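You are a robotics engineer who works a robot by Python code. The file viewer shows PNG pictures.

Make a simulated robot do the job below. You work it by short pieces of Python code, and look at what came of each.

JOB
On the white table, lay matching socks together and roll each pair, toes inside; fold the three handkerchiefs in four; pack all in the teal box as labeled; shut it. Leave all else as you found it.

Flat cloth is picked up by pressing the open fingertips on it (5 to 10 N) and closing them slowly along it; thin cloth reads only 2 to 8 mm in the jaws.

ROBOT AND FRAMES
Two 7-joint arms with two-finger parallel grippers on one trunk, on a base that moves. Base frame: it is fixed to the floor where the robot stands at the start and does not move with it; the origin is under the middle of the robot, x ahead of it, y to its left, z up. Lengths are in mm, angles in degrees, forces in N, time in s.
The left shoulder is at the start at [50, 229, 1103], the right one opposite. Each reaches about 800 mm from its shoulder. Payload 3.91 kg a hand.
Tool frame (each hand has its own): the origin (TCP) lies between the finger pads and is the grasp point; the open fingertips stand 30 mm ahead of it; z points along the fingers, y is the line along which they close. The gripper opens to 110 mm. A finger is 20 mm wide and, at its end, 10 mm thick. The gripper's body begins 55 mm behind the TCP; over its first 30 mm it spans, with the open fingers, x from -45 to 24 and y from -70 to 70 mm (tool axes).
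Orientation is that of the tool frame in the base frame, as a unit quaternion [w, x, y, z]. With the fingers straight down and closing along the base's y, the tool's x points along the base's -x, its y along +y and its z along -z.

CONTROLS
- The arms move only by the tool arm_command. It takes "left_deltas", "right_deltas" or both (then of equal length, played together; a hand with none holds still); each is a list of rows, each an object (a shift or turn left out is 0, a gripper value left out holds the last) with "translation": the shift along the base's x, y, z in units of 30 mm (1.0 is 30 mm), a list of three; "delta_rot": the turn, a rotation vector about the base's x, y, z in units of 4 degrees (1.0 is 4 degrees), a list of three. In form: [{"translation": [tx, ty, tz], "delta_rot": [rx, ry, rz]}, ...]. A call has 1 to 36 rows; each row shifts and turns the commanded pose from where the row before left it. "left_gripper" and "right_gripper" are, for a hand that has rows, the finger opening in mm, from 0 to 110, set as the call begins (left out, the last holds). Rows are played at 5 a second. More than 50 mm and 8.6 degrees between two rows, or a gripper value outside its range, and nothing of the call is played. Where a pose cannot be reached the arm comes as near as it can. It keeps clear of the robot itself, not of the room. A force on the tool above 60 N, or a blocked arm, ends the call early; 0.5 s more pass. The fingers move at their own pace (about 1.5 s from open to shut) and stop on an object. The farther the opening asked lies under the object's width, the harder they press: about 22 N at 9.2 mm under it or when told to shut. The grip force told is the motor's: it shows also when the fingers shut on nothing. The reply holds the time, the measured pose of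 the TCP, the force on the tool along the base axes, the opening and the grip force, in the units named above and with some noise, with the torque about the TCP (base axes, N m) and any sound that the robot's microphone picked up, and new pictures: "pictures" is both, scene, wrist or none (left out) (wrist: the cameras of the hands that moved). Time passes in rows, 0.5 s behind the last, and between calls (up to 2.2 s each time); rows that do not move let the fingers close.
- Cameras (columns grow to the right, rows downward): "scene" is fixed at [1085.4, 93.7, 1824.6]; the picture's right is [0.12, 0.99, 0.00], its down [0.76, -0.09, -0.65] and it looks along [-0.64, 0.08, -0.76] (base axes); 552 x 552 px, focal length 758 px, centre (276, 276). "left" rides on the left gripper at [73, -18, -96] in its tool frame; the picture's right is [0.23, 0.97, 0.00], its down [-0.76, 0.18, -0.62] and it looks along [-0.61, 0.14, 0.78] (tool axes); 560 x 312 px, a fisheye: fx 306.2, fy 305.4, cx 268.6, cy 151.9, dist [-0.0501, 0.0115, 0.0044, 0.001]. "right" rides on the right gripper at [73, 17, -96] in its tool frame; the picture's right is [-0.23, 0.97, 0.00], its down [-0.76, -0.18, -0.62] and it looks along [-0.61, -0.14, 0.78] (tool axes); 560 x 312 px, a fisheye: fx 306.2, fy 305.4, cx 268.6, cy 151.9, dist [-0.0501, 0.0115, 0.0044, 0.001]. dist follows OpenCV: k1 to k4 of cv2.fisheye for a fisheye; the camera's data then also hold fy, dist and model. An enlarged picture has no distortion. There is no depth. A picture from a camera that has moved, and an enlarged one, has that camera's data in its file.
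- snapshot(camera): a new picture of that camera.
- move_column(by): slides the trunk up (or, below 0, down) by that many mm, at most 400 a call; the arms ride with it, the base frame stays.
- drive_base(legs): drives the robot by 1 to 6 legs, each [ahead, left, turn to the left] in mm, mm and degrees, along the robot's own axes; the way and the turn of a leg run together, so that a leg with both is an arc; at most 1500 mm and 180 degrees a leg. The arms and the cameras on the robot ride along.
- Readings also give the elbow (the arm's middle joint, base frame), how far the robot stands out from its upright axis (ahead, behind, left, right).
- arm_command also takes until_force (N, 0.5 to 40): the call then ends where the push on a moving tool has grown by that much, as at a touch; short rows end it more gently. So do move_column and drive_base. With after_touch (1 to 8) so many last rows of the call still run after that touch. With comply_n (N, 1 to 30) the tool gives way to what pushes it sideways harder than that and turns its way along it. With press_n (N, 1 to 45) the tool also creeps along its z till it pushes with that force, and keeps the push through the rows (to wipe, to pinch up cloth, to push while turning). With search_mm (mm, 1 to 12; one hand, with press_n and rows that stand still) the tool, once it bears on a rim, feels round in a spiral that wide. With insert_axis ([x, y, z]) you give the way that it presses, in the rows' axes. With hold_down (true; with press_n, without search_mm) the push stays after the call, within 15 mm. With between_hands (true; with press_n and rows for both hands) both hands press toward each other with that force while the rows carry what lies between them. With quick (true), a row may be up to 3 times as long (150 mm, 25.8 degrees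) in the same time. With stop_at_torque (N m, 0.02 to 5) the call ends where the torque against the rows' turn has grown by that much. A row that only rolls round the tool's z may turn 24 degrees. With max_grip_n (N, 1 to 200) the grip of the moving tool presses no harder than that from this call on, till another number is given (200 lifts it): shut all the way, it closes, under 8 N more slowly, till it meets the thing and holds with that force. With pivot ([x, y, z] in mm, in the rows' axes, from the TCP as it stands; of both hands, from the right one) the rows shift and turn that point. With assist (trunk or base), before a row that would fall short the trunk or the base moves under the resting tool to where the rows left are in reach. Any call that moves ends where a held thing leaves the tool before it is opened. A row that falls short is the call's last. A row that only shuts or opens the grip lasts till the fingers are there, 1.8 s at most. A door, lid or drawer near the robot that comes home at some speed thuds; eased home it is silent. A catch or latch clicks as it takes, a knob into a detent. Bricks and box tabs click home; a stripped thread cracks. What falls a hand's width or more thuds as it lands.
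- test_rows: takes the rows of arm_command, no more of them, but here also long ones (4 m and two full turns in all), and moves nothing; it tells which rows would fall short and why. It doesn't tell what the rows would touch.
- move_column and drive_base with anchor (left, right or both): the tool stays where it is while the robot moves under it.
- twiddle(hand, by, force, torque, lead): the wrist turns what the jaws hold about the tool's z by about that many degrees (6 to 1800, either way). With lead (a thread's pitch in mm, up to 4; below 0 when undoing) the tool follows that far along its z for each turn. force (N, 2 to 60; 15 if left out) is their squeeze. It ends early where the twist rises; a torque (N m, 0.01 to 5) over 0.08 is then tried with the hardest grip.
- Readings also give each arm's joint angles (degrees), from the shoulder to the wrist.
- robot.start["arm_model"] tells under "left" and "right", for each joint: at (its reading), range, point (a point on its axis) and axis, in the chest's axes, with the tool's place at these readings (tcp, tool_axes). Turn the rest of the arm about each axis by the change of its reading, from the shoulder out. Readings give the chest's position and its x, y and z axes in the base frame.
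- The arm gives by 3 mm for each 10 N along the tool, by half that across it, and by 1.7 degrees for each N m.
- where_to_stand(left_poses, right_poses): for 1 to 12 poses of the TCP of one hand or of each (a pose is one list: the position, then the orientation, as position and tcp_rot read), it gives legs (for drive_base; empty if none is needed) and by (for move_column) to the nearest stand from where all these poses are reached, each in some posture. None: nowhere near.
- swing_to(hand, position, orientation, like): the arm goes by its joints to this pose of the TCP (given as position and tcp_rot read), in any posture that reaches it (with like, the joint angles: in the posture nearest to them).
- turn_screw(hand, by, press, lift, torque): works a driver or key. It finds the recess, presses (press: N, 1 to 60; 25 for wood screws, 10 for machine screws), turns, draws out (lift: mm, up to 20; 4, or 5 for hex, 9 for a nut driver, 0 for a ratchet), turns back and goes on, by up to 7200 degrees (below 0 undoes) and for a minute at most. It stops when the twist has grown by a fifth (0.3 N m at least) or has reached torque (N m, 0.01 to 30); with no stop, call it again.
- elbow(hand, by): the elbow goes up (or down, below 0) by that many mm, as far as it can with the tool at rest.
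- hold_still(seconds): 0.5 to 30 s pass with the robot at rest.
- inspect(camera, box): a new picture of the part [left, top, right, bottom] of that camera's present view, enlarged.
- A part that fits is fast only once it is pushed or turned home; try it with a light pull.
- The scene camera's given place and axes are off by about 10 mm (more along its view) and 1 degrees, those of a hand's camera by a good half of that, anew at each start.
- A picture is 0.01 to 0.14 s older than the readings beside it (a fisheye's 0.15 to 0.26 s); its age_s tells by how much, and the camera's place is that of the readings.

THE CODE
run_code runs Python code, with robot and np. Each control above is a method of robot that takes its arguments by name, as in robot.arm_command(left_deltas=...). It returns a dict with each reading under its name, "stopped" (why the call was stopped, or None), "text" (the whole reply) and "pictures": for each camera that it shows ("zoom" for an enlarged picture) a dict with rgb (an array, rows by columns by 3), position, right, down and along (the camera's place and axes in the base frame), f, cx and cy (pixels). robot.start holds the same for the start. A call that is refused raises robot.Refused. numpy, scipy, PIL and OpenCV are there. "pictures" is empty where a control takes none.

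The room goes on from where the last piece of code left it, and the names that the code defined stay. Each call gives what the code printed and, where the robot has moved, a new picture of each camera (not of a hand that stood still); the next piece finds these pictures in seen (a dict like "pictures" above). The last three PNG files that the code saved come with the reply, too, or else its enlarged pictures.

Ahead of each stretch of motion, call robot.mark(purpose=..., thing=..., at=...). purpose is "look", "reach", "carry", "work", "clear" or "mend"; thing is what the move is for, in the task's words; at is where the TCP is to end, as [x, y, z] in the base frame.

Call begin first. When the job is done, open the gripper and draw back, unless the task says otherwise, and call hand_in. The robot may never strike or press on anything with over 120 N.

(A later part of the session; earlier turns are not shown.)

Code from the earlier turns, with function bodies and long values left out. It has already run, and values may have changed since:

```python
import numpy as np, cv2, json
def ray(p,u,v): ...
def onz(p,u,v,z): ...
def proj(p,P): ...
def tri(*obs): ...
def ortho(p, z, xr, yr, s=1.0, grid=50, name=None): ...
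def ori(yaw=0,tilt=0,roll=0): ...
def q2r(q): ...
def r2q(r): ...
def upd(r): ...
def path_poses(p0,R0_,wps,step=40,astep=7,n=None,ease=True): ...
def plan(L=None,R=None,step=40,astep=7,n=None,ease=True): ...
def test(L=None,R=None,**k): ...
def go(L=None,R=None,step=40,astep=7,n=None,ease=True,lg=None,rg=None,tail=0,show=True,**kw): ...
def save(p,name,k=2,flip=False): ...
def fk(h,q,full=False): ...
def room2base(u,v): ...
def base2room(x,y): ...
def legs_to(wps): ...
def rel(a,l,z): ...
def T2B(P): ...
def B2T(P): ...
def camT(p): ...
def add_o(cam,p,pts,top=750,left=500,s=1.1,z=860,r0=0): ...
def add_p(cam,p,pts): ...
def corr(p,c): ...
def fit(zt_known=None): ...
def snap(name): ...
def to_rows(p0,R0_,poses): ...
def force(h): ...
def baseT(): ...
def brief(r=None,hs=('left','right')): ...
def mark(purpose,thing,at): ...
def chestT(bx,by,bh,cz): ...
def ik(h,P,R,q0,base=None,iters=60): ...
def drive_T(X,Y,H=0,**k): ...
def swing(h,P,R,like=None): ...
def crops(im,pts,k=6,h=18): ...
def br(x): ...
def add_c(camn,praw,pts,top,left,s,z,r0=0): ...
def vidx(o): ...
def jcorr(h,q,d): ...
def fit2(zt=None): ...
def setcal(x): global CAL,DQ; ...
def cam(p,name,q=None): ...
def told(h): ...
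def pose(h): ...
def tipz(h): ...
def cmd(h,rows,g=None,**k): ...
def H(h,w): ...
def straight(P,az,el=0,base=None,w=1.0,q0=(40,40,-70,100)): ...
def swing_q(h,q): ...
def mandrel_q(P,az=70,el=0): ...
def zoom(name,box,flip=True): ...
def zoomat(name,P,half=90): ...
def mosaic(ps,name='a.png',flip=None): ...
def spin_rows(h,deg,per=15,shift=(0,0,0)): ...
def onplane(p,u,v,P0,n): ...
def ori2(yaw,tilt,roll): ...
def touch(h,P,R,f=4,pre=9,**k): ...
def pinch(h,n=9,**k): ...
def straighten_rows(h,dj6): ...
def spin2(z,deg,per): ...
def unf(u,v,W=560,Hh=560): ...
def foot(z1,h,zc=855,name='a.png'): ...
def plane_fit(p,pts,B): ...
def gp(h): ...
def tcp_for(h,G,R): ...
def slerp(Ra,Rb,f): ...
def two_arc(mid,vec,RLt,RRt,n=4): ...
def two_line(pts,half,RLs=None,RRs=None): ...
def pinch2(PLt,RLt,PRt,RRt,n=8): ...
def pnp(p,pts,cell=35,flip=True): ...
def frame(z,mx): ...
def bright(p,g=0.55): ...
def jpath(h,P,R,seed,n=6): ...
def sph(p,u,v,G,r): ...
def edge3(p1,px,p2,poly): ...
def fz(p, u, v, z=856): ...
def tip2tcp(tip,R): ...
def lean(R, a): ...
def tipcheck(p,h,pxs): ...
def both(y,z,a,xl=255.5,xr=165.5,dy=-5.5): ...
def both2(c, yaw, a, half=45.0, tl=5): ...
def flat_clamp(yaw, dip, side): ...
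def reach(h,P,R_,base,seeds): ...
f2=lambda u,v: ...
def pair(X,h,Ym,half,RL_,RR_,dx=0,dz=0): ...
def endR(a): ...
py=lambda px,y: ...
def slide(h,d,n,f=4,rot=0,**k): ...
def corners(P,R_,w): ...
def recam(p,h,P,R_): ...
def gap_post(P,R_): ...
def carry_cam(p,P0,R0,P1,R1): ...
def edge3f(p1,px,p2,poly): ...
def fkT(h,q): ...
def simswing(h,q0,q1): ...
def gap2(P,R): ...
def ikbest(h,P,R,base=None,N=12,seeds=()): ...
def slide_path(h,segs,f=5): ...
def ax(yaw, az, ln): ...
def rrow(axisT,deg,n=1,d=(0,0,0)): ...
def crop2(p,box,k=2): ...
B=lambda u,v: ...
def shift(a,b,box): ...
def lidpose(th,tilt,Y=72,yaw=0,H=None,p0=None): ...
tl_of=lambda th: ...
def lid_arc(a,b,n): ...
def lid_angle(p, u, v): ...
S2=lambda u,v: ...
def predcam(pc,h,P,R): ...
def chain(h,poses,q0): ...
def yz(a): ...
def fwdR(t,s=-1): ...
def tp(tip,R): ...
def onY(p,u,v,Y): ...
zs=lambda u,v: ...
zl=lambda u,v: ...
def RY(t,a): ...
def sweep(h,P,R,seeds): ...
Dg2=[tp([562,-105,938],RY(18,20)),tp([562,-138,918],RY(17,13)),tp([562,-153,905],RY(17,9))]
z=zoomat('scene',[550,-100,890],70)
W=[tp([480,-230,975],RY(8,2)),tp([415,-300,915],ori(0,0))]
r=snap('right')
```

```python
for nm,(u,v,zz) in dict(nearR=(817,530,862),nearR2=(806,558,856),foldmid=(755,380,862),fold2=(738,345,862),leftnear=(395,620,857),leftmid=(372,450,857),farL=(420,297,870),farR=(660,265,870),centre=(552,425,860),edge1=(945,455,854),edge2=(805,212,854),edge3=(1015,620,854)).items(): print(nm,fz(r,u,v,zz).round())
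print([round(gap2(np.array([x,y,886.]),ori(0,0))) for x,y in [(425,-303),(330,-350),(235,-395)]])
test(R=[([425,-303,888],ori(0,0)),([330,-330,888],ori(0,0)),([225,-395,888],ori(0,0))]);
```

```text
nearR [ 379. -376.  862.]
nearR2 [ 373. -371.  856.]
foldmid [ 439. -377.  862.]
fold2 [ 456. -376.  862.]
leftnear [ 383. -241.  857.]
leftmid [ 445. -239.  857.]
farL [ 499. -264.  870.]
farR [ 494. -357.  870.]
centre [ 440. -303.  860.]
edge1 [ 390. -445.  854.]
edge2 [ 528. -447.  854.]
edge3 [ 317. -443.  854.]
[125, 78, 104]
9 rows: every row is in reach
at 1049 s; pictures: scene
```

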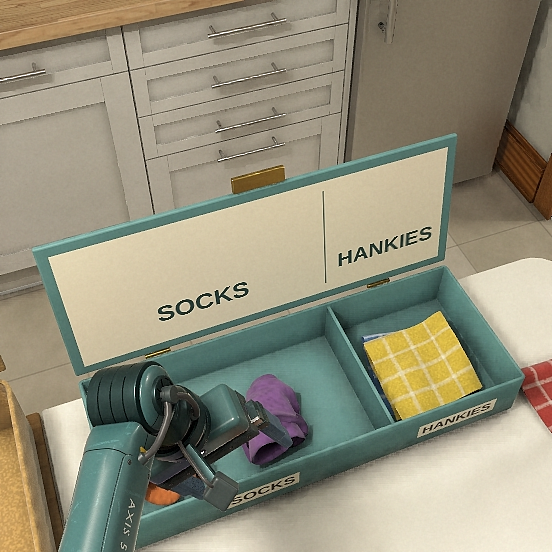

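```python
go(R=[([425,-303,893],ori(0,0))],step=20)
mark('work','red handkerchief, slid to the table edge',[235,-395,886])
cmd('right',[{}]*6,press_n=7); brief(hs=('right',))
r=snap('right'); save(r,'a.png',k=2,flip=True); rr2=r
```

```text
right [ 425.1 -303.3  892.1] ytr [-0.1  0.1 -0.1] F [-0.1 -0.3  0.4] w 52.5 g 0.0 elb [ 145. -410. 1086.] j [ 59  36 -59  68  63 -92  24]
t 1050.6 base [-130.1  -14.     0.5] chest z 1212.1 stopped None
right [ 425.1 -303.4  885.2] ytr [-0.1  0.2  0.1] F [-1.5 -1.1  7. ] w 52.3 g 0.1 elb [ 144. -409. 1084.] j [ 58  36 -59  67  62 -91  24]
t 1052.0 base [-130.2  -13.9    0.5] chest z 1212.2 stopped None
at 1052 s; pictures: scene, right, a.png
```

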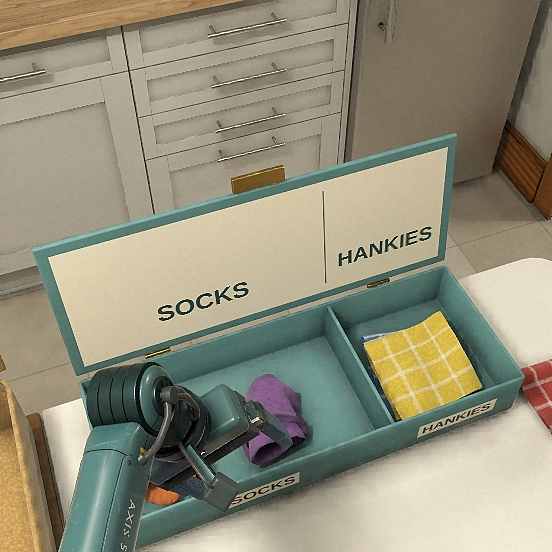

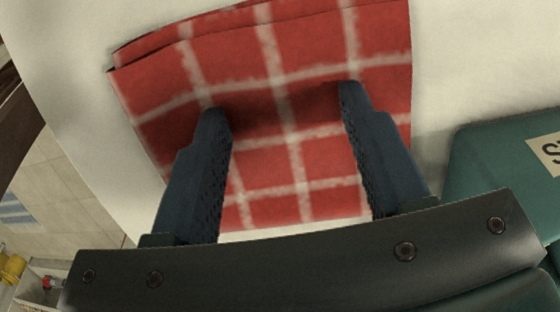

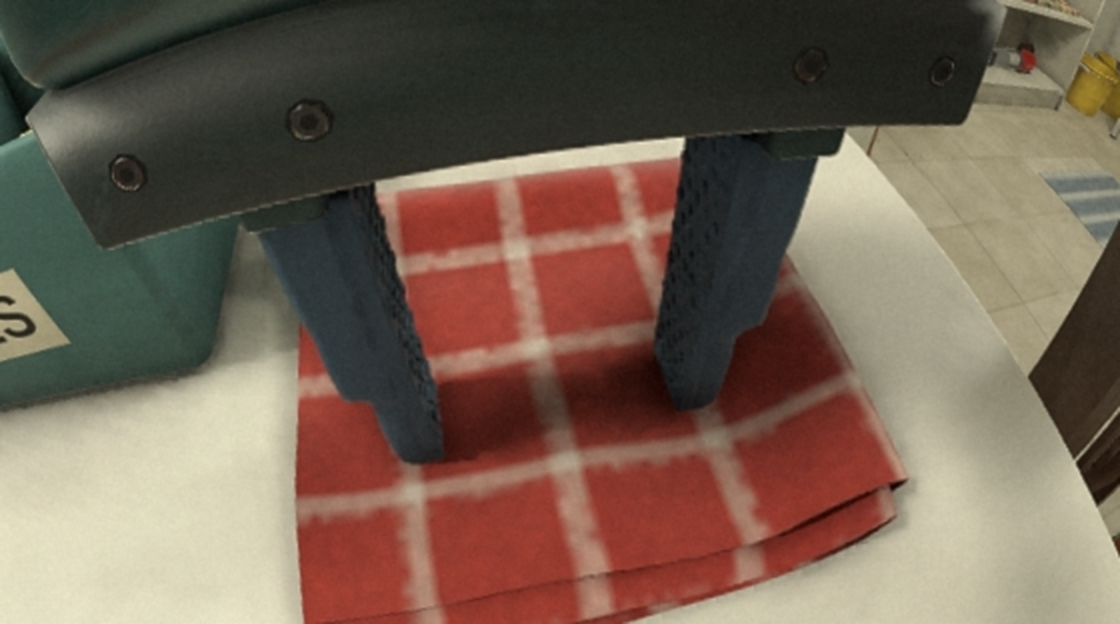

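```python
slide_path('right',[((-10,-2),2,0),((-80,-20),10,0)],f=7)
r=snap('right'); save(r,'a.png',k=2,flip=True)
```

```text
right [ 336.8 -324.6  884.9] ytr [-0.1  0.4  0.1] F [1.4 0.2 5.9] w 52.5 g 0.1 elb [  75. -474. 1081.] j [ 47  52 -55  93  65 -91  33]
t 1055.0 base [-130.1  -14.     0.5] chest z 1212.1 stopped None
at 1055 s; pictures: scene, right, a.png
```

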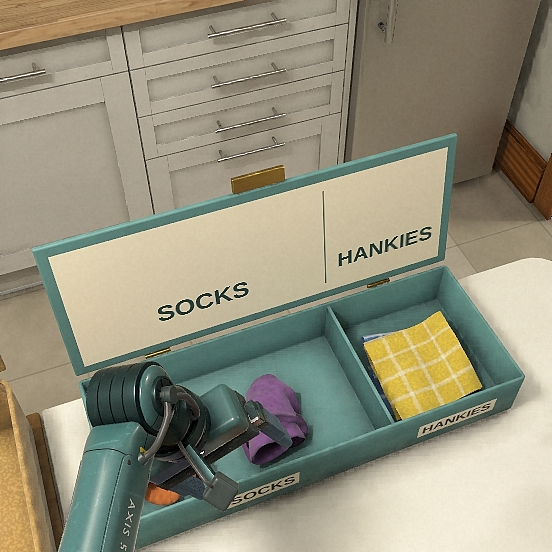

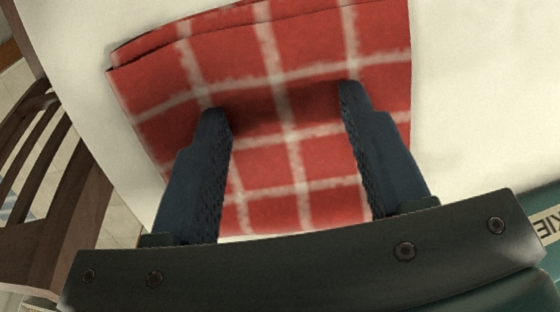

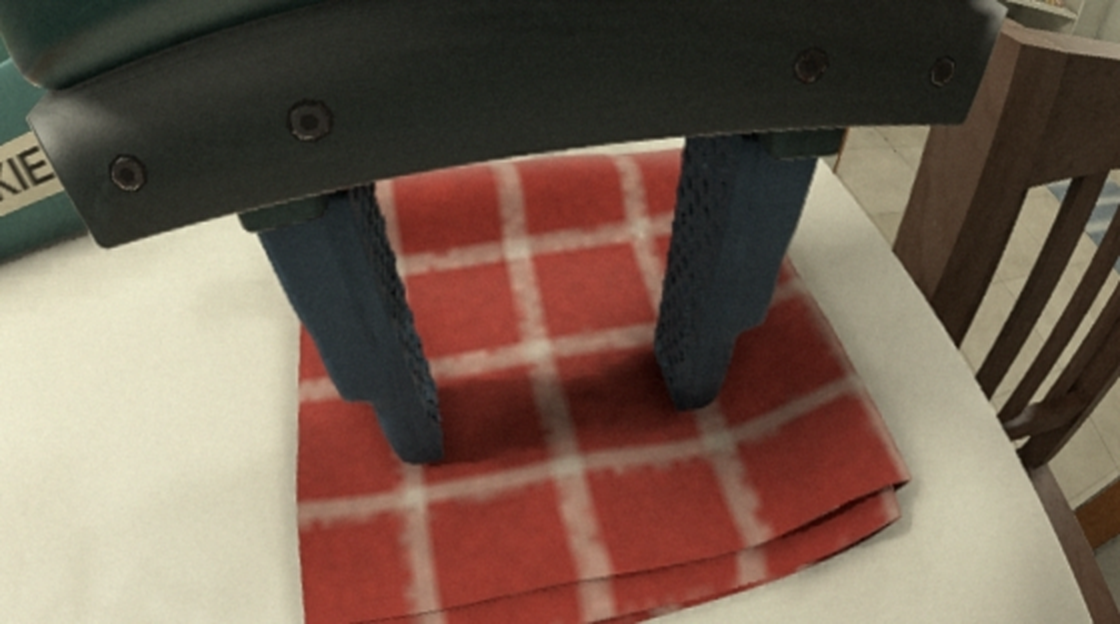

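```python
print('edge',fz(r,1020,460,854).round(),fz(r,1090,620,854).round(),'fold',fz(r,905,482,862).round(),fz(r,805,283,862).round())
slide_path('right',[((-10,-4),2,0),((-65,-30),8,0),((-32,-39),6,0)],f=7)
r=snap('right'); save(r,'a.png',k=2,flip=True)
```

```text
edge [ 285. -445.  854.] [ 233. -444.  854.] fold [ 292. -398.  862.] [ 355. -400.  862.]
right [ 230.5 -397.7  884.3] ytr [0.2 0.5 0.2] F [1.3 1.5 7. ] w 52.1 g 0.1 elb [ -26. -540. 1145.] j [ 32  77 -52 112  72 -78  33]
t 1058.7 base [-130.1  -14.     0.5] chest z 1212.1 stopped None
at 1059 s; pictures: scene, right, a.png
```

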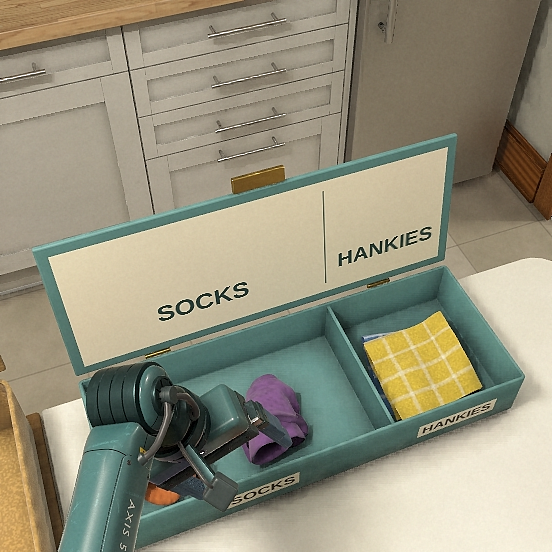

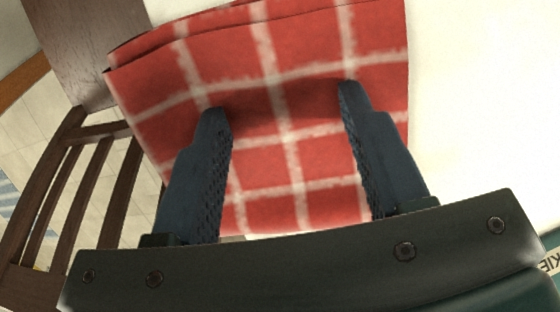

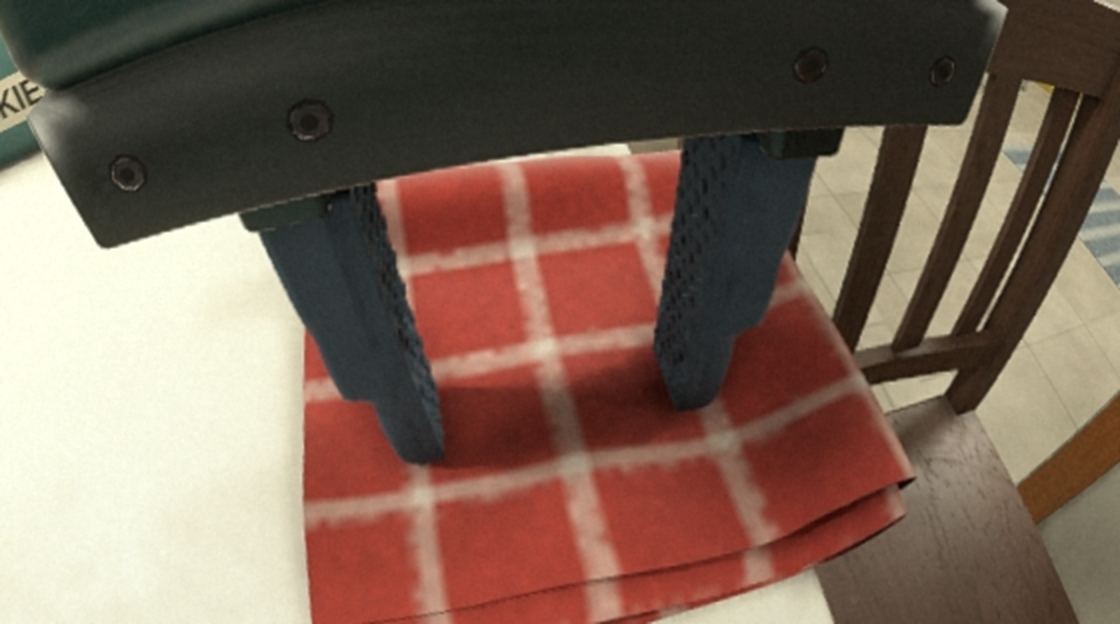

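```python
print('edge',fz(r,822,580,854).round(),fz(r,630,150,854).round(),'fold',fz(r,912,482,860).round(),fz(r,905,512,856).round(),fz(r,808,285,860).round(),'far',fz(r,560,156,870).round())
Rr=yz(-12)*endR(72)
W=[tp([230,-399,885],ori(0,0)),tp([232,-445,918],yz(-5)*endR(28)),tp([233,-490,902],yz(-10)*endR(56)),tp([234,-495,878],yz(-12)*endR(68))]
t_=test(R=W+[tp([241,-453,855],Rr)],step=30,astep=6)
print([round(gap2(*w)) for w in W])
mark('reach','red handkerchief',tip2tcp([241,-453,855],Rr))
if 'every row' in t_['text']:
    go(R=W,rg=60,step=30,astep=6)
    r=snap('right'); save(r,'a.png',k=2,flip=True); rr3=r
```

```text
edge [ 173. -444.  854.] [ 329. -445.  854.] fold [ 186. -473.  860.] [ 180. -470.  856.] [ 250. -474.  860.] far [ 309. -415.  870.]
17 rows: every row is in reach
[115, 115, 115, 114]
right [ 223.9 -525.2  883.9] ytr [-11.6   0.7  66.1] F [ 2.4 -0.8 -1.5] w 60.1 g 0.1 elb [ -15. -524. 1101.] j [ 26  68 -49  41 150 -99 -36]
t 1062.5 base [-130.2  -13.9    0.5] chest z 1212.1 stopped None
at 1062 s; pictures: scene, right, a.png
```

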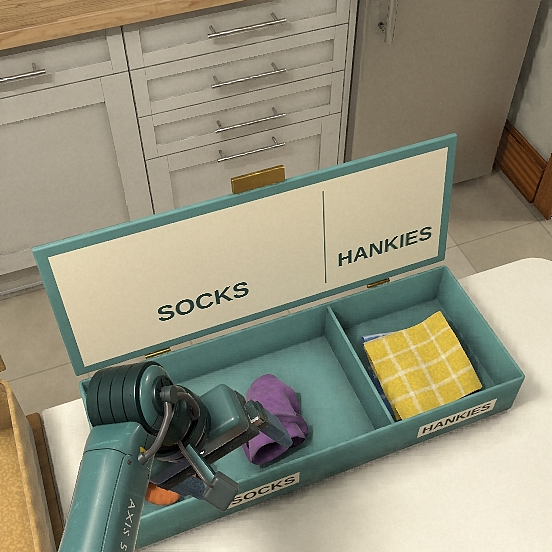

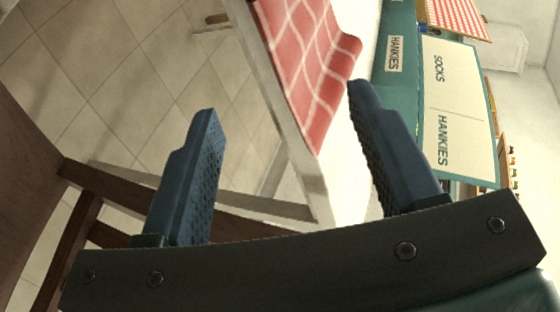

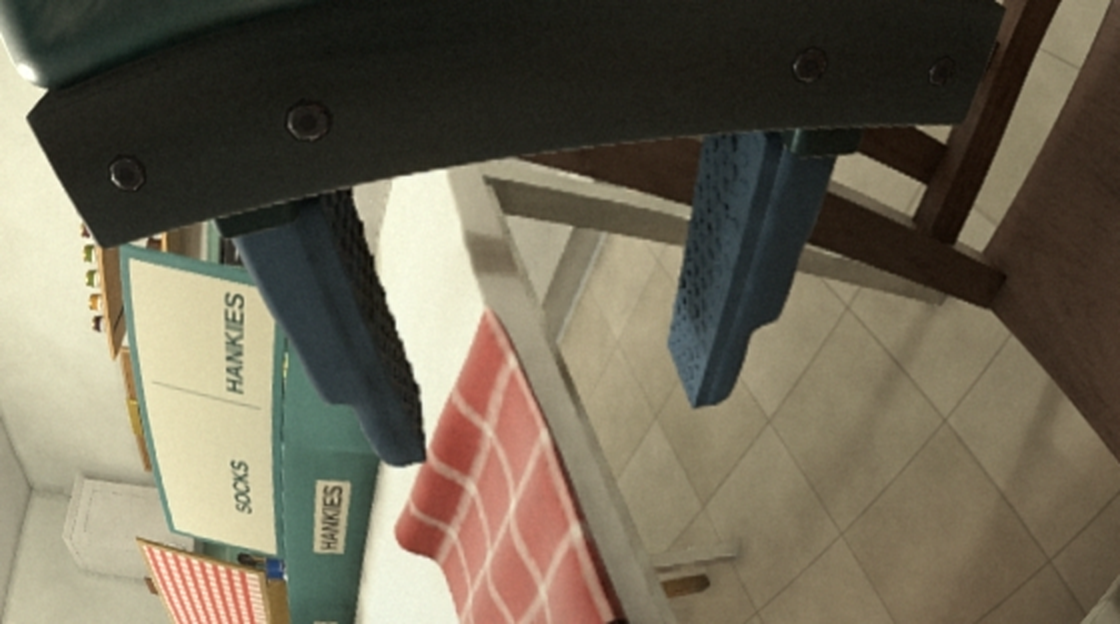

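```python
for u,v in [(447,172),(468,255),(483,300)]: print('top',fz(r,u,v,854).round())
bs=[fz(r,u,v,829) for u,v in [(492,190),(545,315),(610,465),(675,615)]]
print('bot',np.round(bs))
for u,v in [(488,308),(517,365),(548,432),(582,520),(612,615)]: print('fold',onY(r,u,v,-475))
print(tri((rr3,*f2(548,432)),(seen and rr3,*f2(548,432))) if False else '')
```

```text
top [ 481. -448.  854.]
top [ 386. -446.  854.]
top [ 346. -447.  854.]
bot [[ 459. -451.  829.]
 [ 335. -451.  829.]
 [ 250. -452.  829.]
 [ 191. -451.  829.]]
fold [ 301. -475.  868.]
fold [ 272. -475.  864.]
fold [ 244. -475.  862.]
fold [ 213. -475.  862.]
fold [ 185. -475.  863.]
at 1062 s; pictures: none, as the robot has not moved
```

```python
W=[tp([241,-472,863],Rr),tp([245,-455,856.5],Rr)]
go(R=W,step=12)
r=snap('right'); F0=force('right').copy()
cmd('right',[{}]*5,g=0); brief(hs=('right',))
P,R=pose('right')
r2=snap('right'); mosaic([r,r2],'b.png')
z=zoomat('right',P+R.apply([10,0,22]),50); save(z,'a.png',k=1.5,flip=True)
```

```text
right [ 239.1 -483.6  865.3] ytr [-12.   -0.2  72.1] F [ 2.6 -1.2 -2. ] w 60.1 g 0.0 elb [ -12. -512. 1073.] j [ 22  62 -42  43 149 -98 -34]
t 1064.0 base [-130.1  -14.     0.5] chest z 1211.6 stopped None
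right [ 239.2 -483.4  865.8] ytr [-12.   -0.2  72.2] F [ 2.9 -0.7 -0.3] w 3.4 g 21.9 elb [ -10. -511. 1073.] j [ 22  62 -42  43 149 -98 -34]
t 1065.9 base [-130.1  -14.     0.5] chest z 1211.6 stopped None
at 1066 s; pictures: scene, right, b.png, a.png
```

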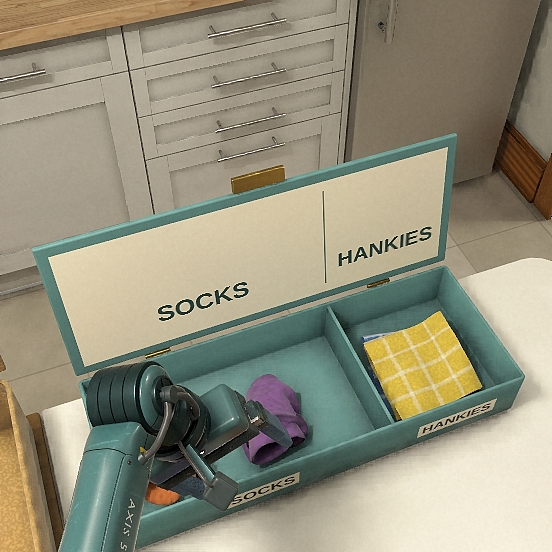

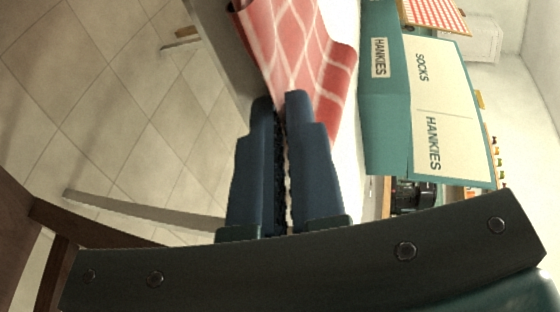

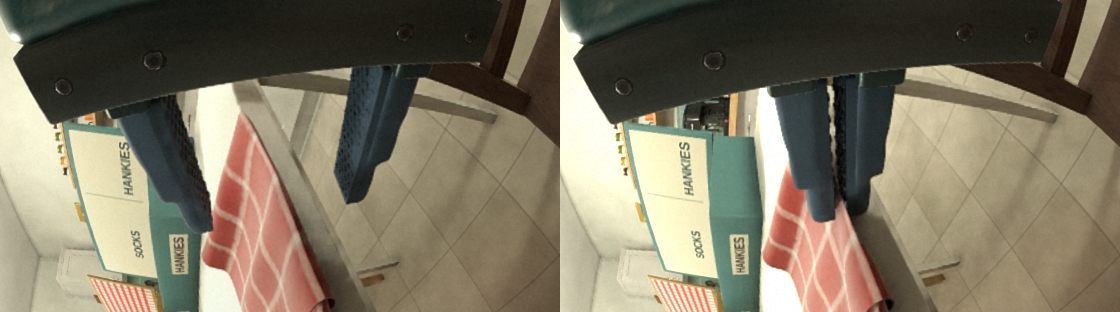

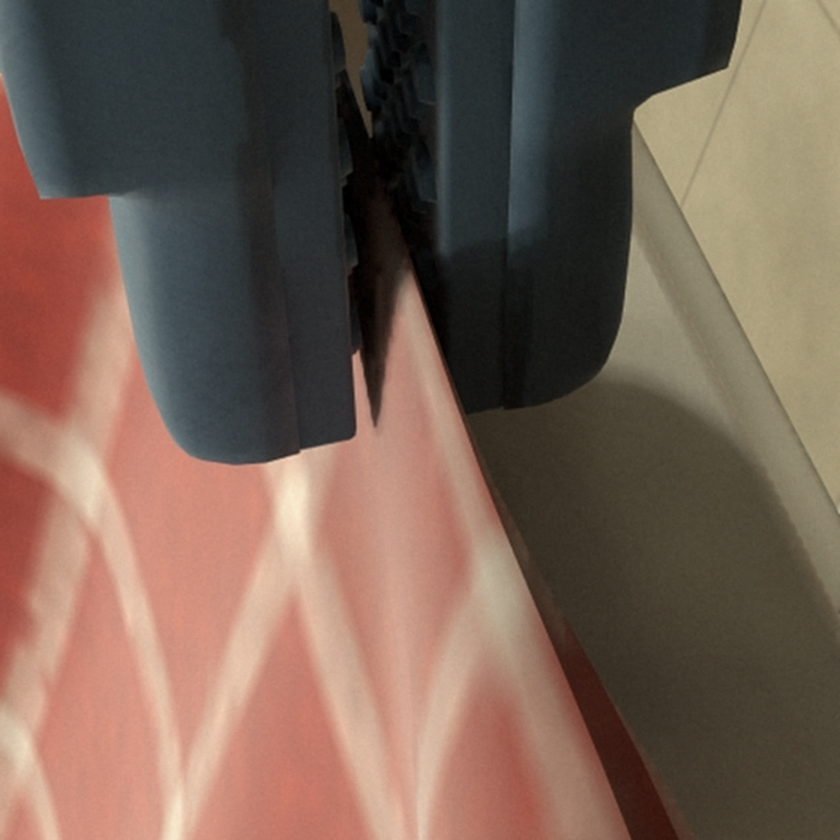

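```python
W1=[tp([245,-453,876],RY(12,68)),tp([245,-441,916],RY(12,58)),tp([245,-413,966],RY(12,46)),tp([258,-372,1018],RY(12,36))]
W2=[tp([350,-260,1075],RY(13,30)),tp([470,-100,1090],RY(15,23)),tp([540,25,1085],RY(19,21)),tp([555,46,1058],RY(20,22))]
t_=test(R=W1+W2,step=25,astep=5)
mark('carry','red handkerchief into the HANKIES side',tip2tcp([558,-152,912],RY(17,8)))
if 'every row' in t_['text']:
    go(R=W1+W2,step=25,astep=5)
r=snap('right'); save(r,'a.png',k=2,flip=True)
z=zoomat('scene',[550,30,990],76); save(z,'b.png',k=1.5)
l=zoomat('left',[550,40,990],90); save(l,'c.png',k=1.5,flip=True)
```

```text
36 rows: every row is in reach
right [ 545.9   38.2 1085.4] ytr [-8.1 18.1 24.9] F [ 1.5 -0.3  0. ] w 3.1 g 22.2 elb [ 216. -166. 1202.] j [ 86 -11 -50  25  60 -74  33]
t 1074.8 base [-130.1  -14.     0.5] chest z 1212.1 stopped None
at 1076 s; pictures: scene, right, a.png, b.png, c.png
```

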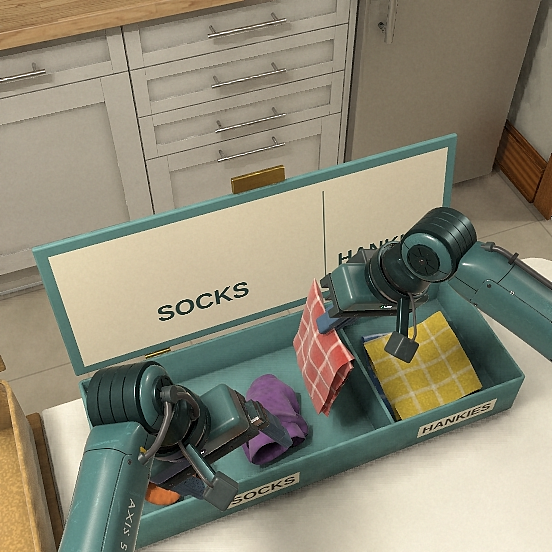

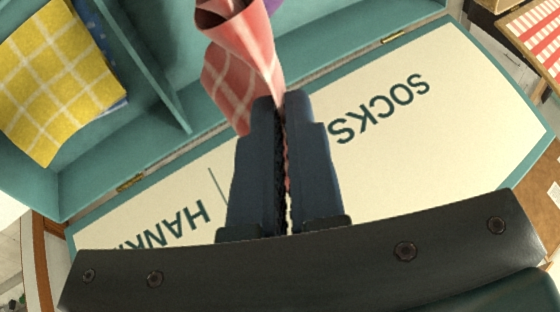

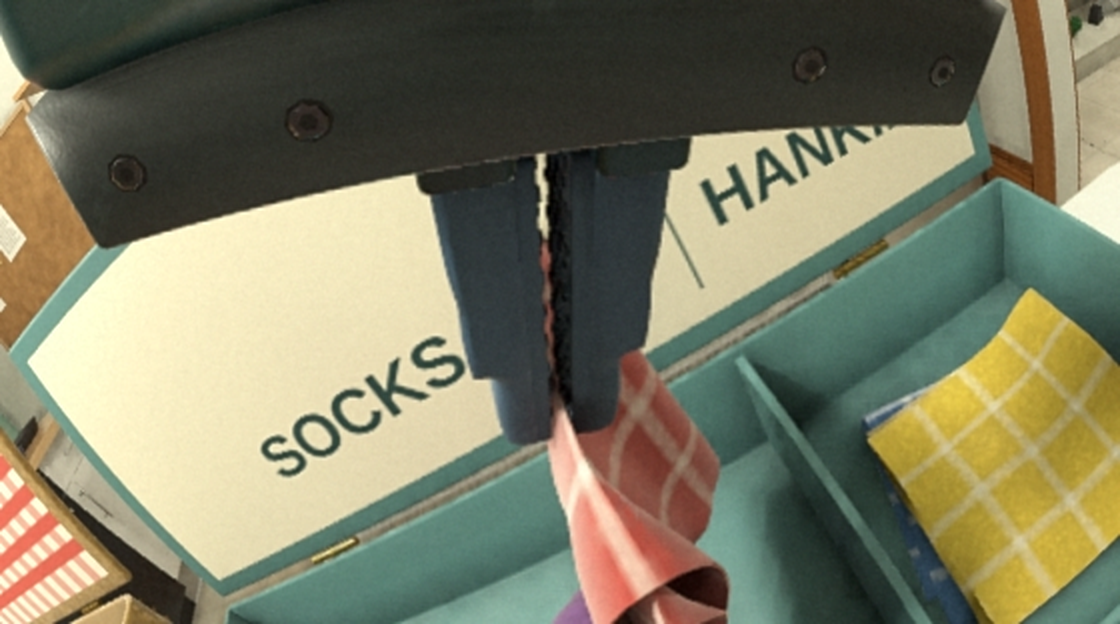

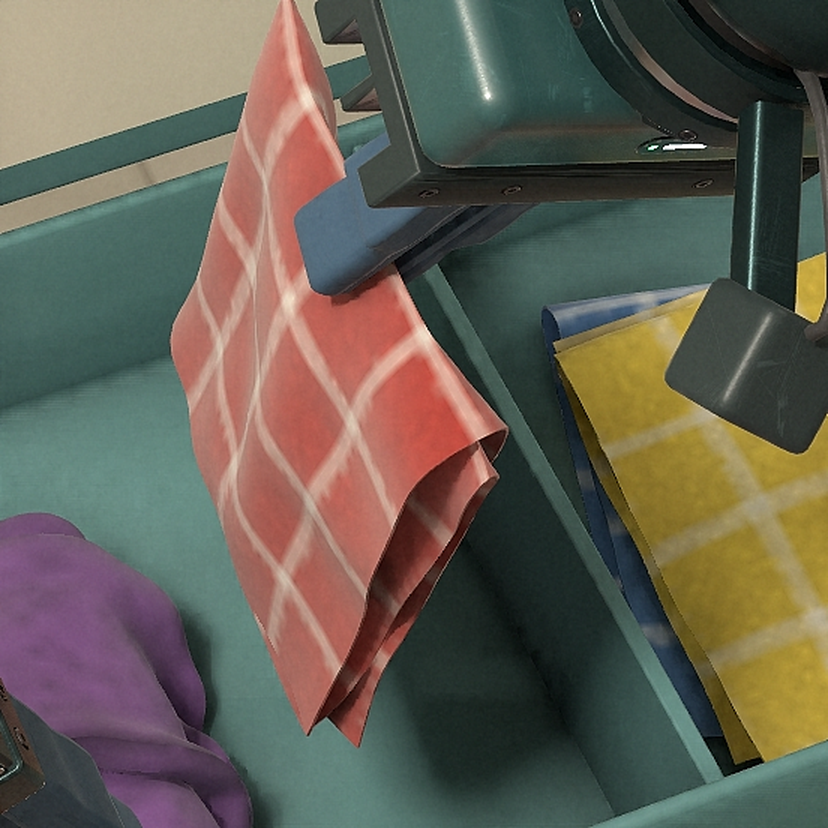

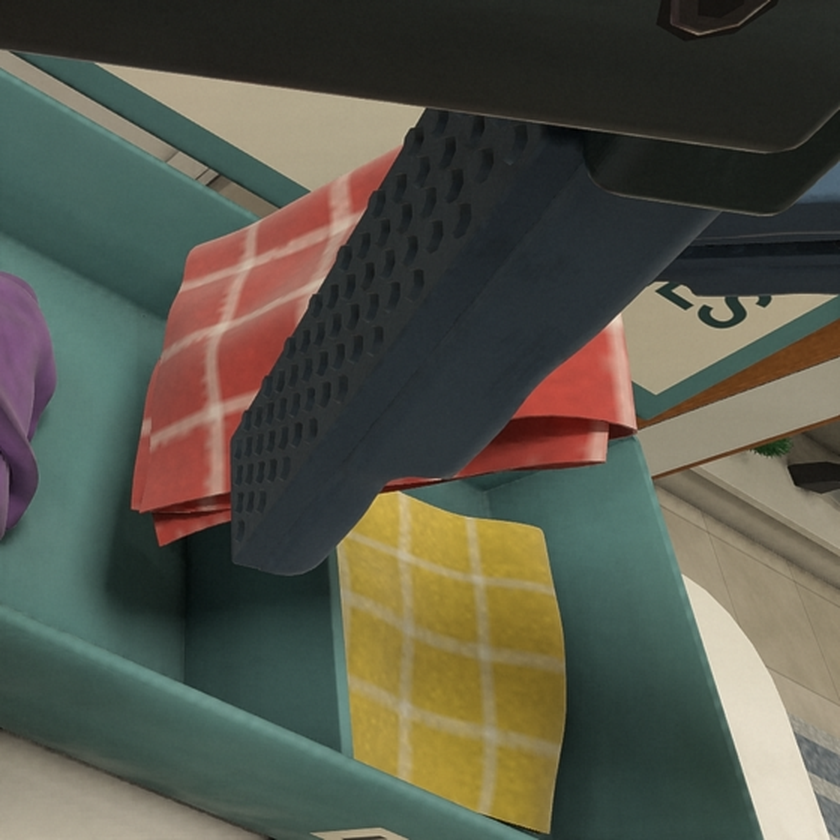

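```python
nb=tri((z,*zs(358,745)),(l,*zl(160,545))); fb=tri((z,*zs(172,340)),(l,*zl(189,247)))
print('near bottom',nb,'far bottom',fb)
XR=555
Dg1=[tp([XR,42,1005],RY(20,24)),tp([XR,10,986],RY(19,26)),tp([XR,-25,976],RY(18,26)),tp([XR,-66,960],RY(17,24))]
t_=test(R=Dg1+[tp([XR,-105,944],RY(16,20)),tp([XR,-152,915],RY(15,10))])
if 'every row' in t_['text'] and nb[0][0]>475 and fb[0][0]<650:
    go(R=Dg1,step=13,astep=4)
    r=snap('right'); save(r,'a.png',k=2,flip=True)
    z=zoomat('scene',[550,-40,920],70); save(z,'b.png',k=1.5)
```

```text
near bottom (array([492. ,  70.2, 956.6]), [2.1, 2.1]) far bottom (array([606.7,  70.6, 969. ]), [1.1, 1.1])
9 rows: every row is in reach
right [546.2 -78.7 986.9] ytr [-7.3 15.5 24.7] F [ 1.6 -0.1  0. ] w 3.1 g 22.0 elb [ 213. -263. 1124.] j [ 71   7 -50  42  63 -74  28]
t 1079.9 base [-130.1  -14.     0.5] chest z 1211.6 stopped None
at 1081 s; pictures: scene, right, a.png, b.png
```

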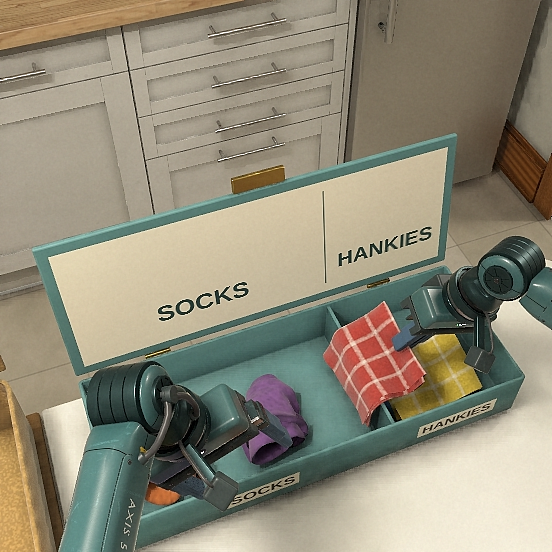

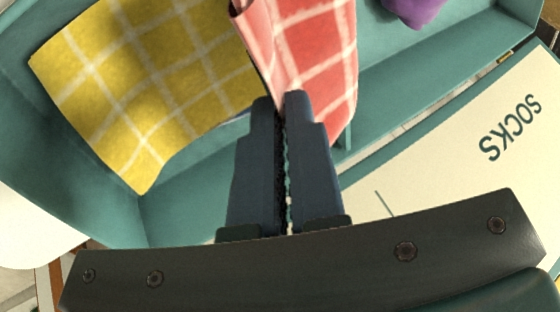

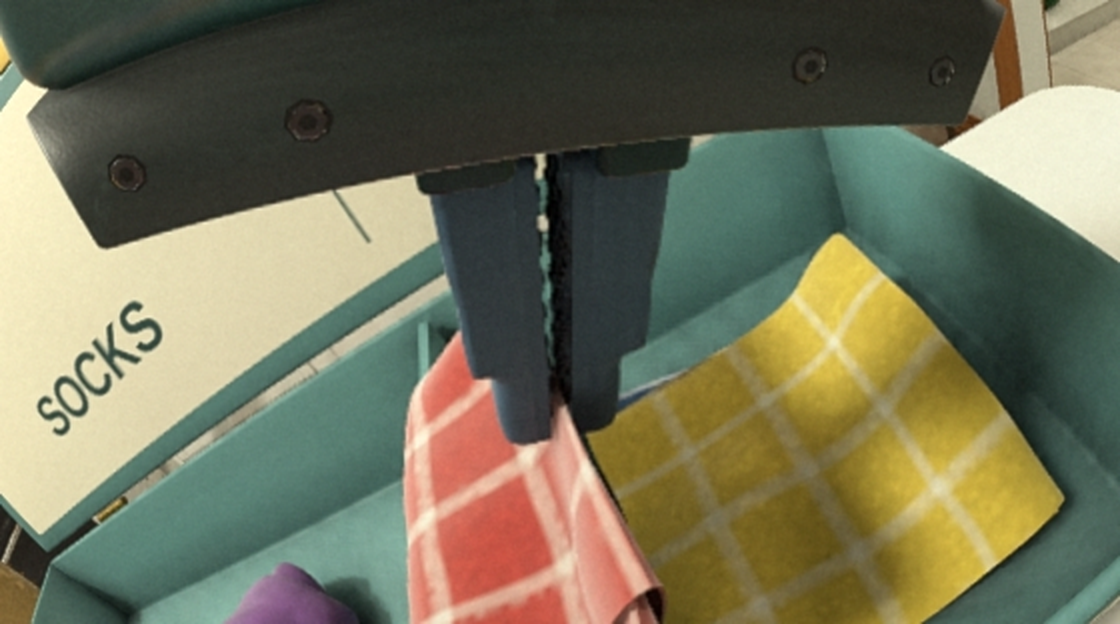

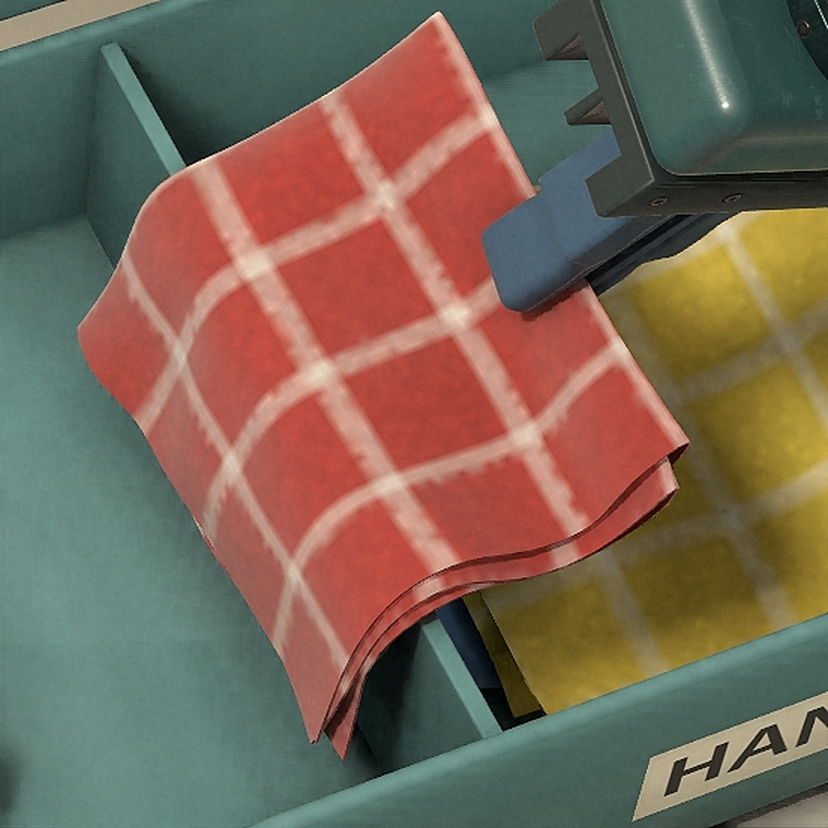

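```python
Dg2=[tp([XR+2,-105,944],RY(16,22)),tp([XR+4,-138,926],RY(16,17)),tp([XR+5,-153,913],RY(16,13))]
go(R=Dg2,step=10,astep=4)
r=snap('right'); save(r,'a.png',k=2,flip=True)
z=zoomat('scene',[550,-90,890],70); save(z,'b.png',k=1.5)
```

```text
right [ 551.  -158.9  941.1] ytr [-3.6 15.7 13.2] F [ 0.8 -0.1  0.1] w 3.1 g 22.5 elb [ 210. -281. 1119.] j [ 70  10 -53  37  58 -74  20]
t 1083.7 base [-130.1  -14.     0.5] chest z 1211.6 stopped None
at 1084 s; pictures: scene, right, a.png, b.png
```

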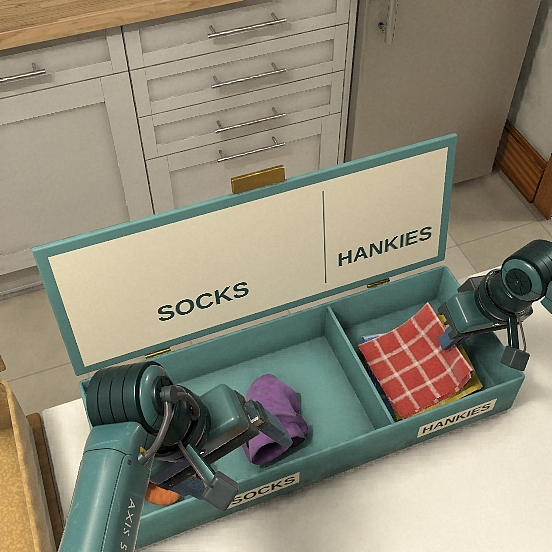

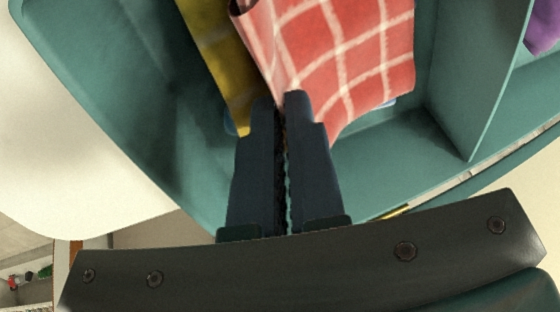

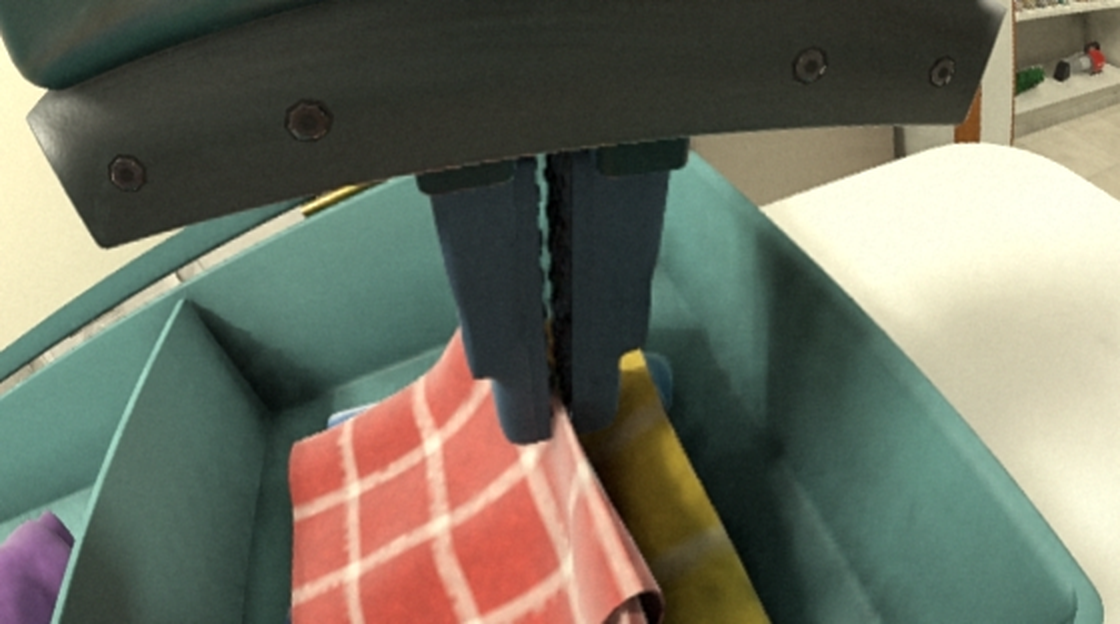

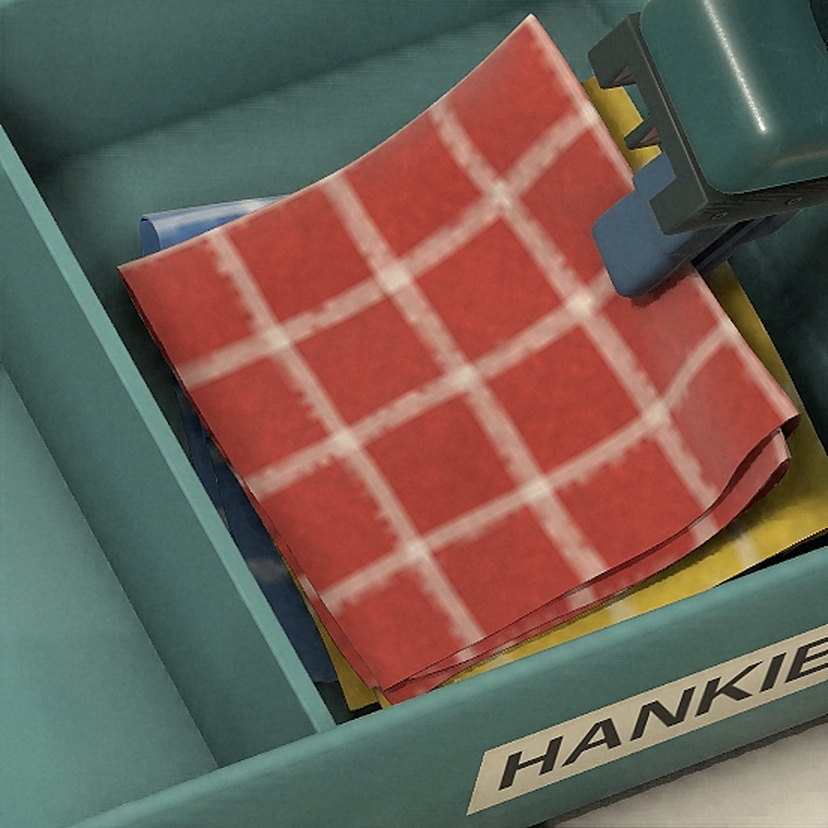

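```python
mark('clear','red handkerchief',tip2tcp([530,-180,985],RY(15,3)))
cmd('right',[{}]*2,g=22)
go(R=[tp([560,-164,907],RY(16,8)),tp([559,-172,913],RY(16,4)),tp([554,-174,940],RY(16,2)),tp([525,-182,985],RY(13,3))],step=12)
r=snap('right'); save(r,'a.png',k=2,flip=True)
z=zoomat('scene',[550,-100,890],70); save(z,'b.png',k=1.5)
l=zoomat('left',[560,-120,900],50); save(l,'c.png',k=1.5,flip=True)
```

```text
right [ 518.4 -183.1 1014.3] ytr [-0.8 12.9  3.6] F [0.3 0.  0.1] w 22.1 g 0.0 elb [ 209. -318. 1142.] j [ 74  18 -57  54  57 -91  28]
t 1087.6 base [-130.1  -14.     0.5] chest z 1212.4 stopped None
at 1088 s; pictures: scene, right, a.png, b.png, c.png
```

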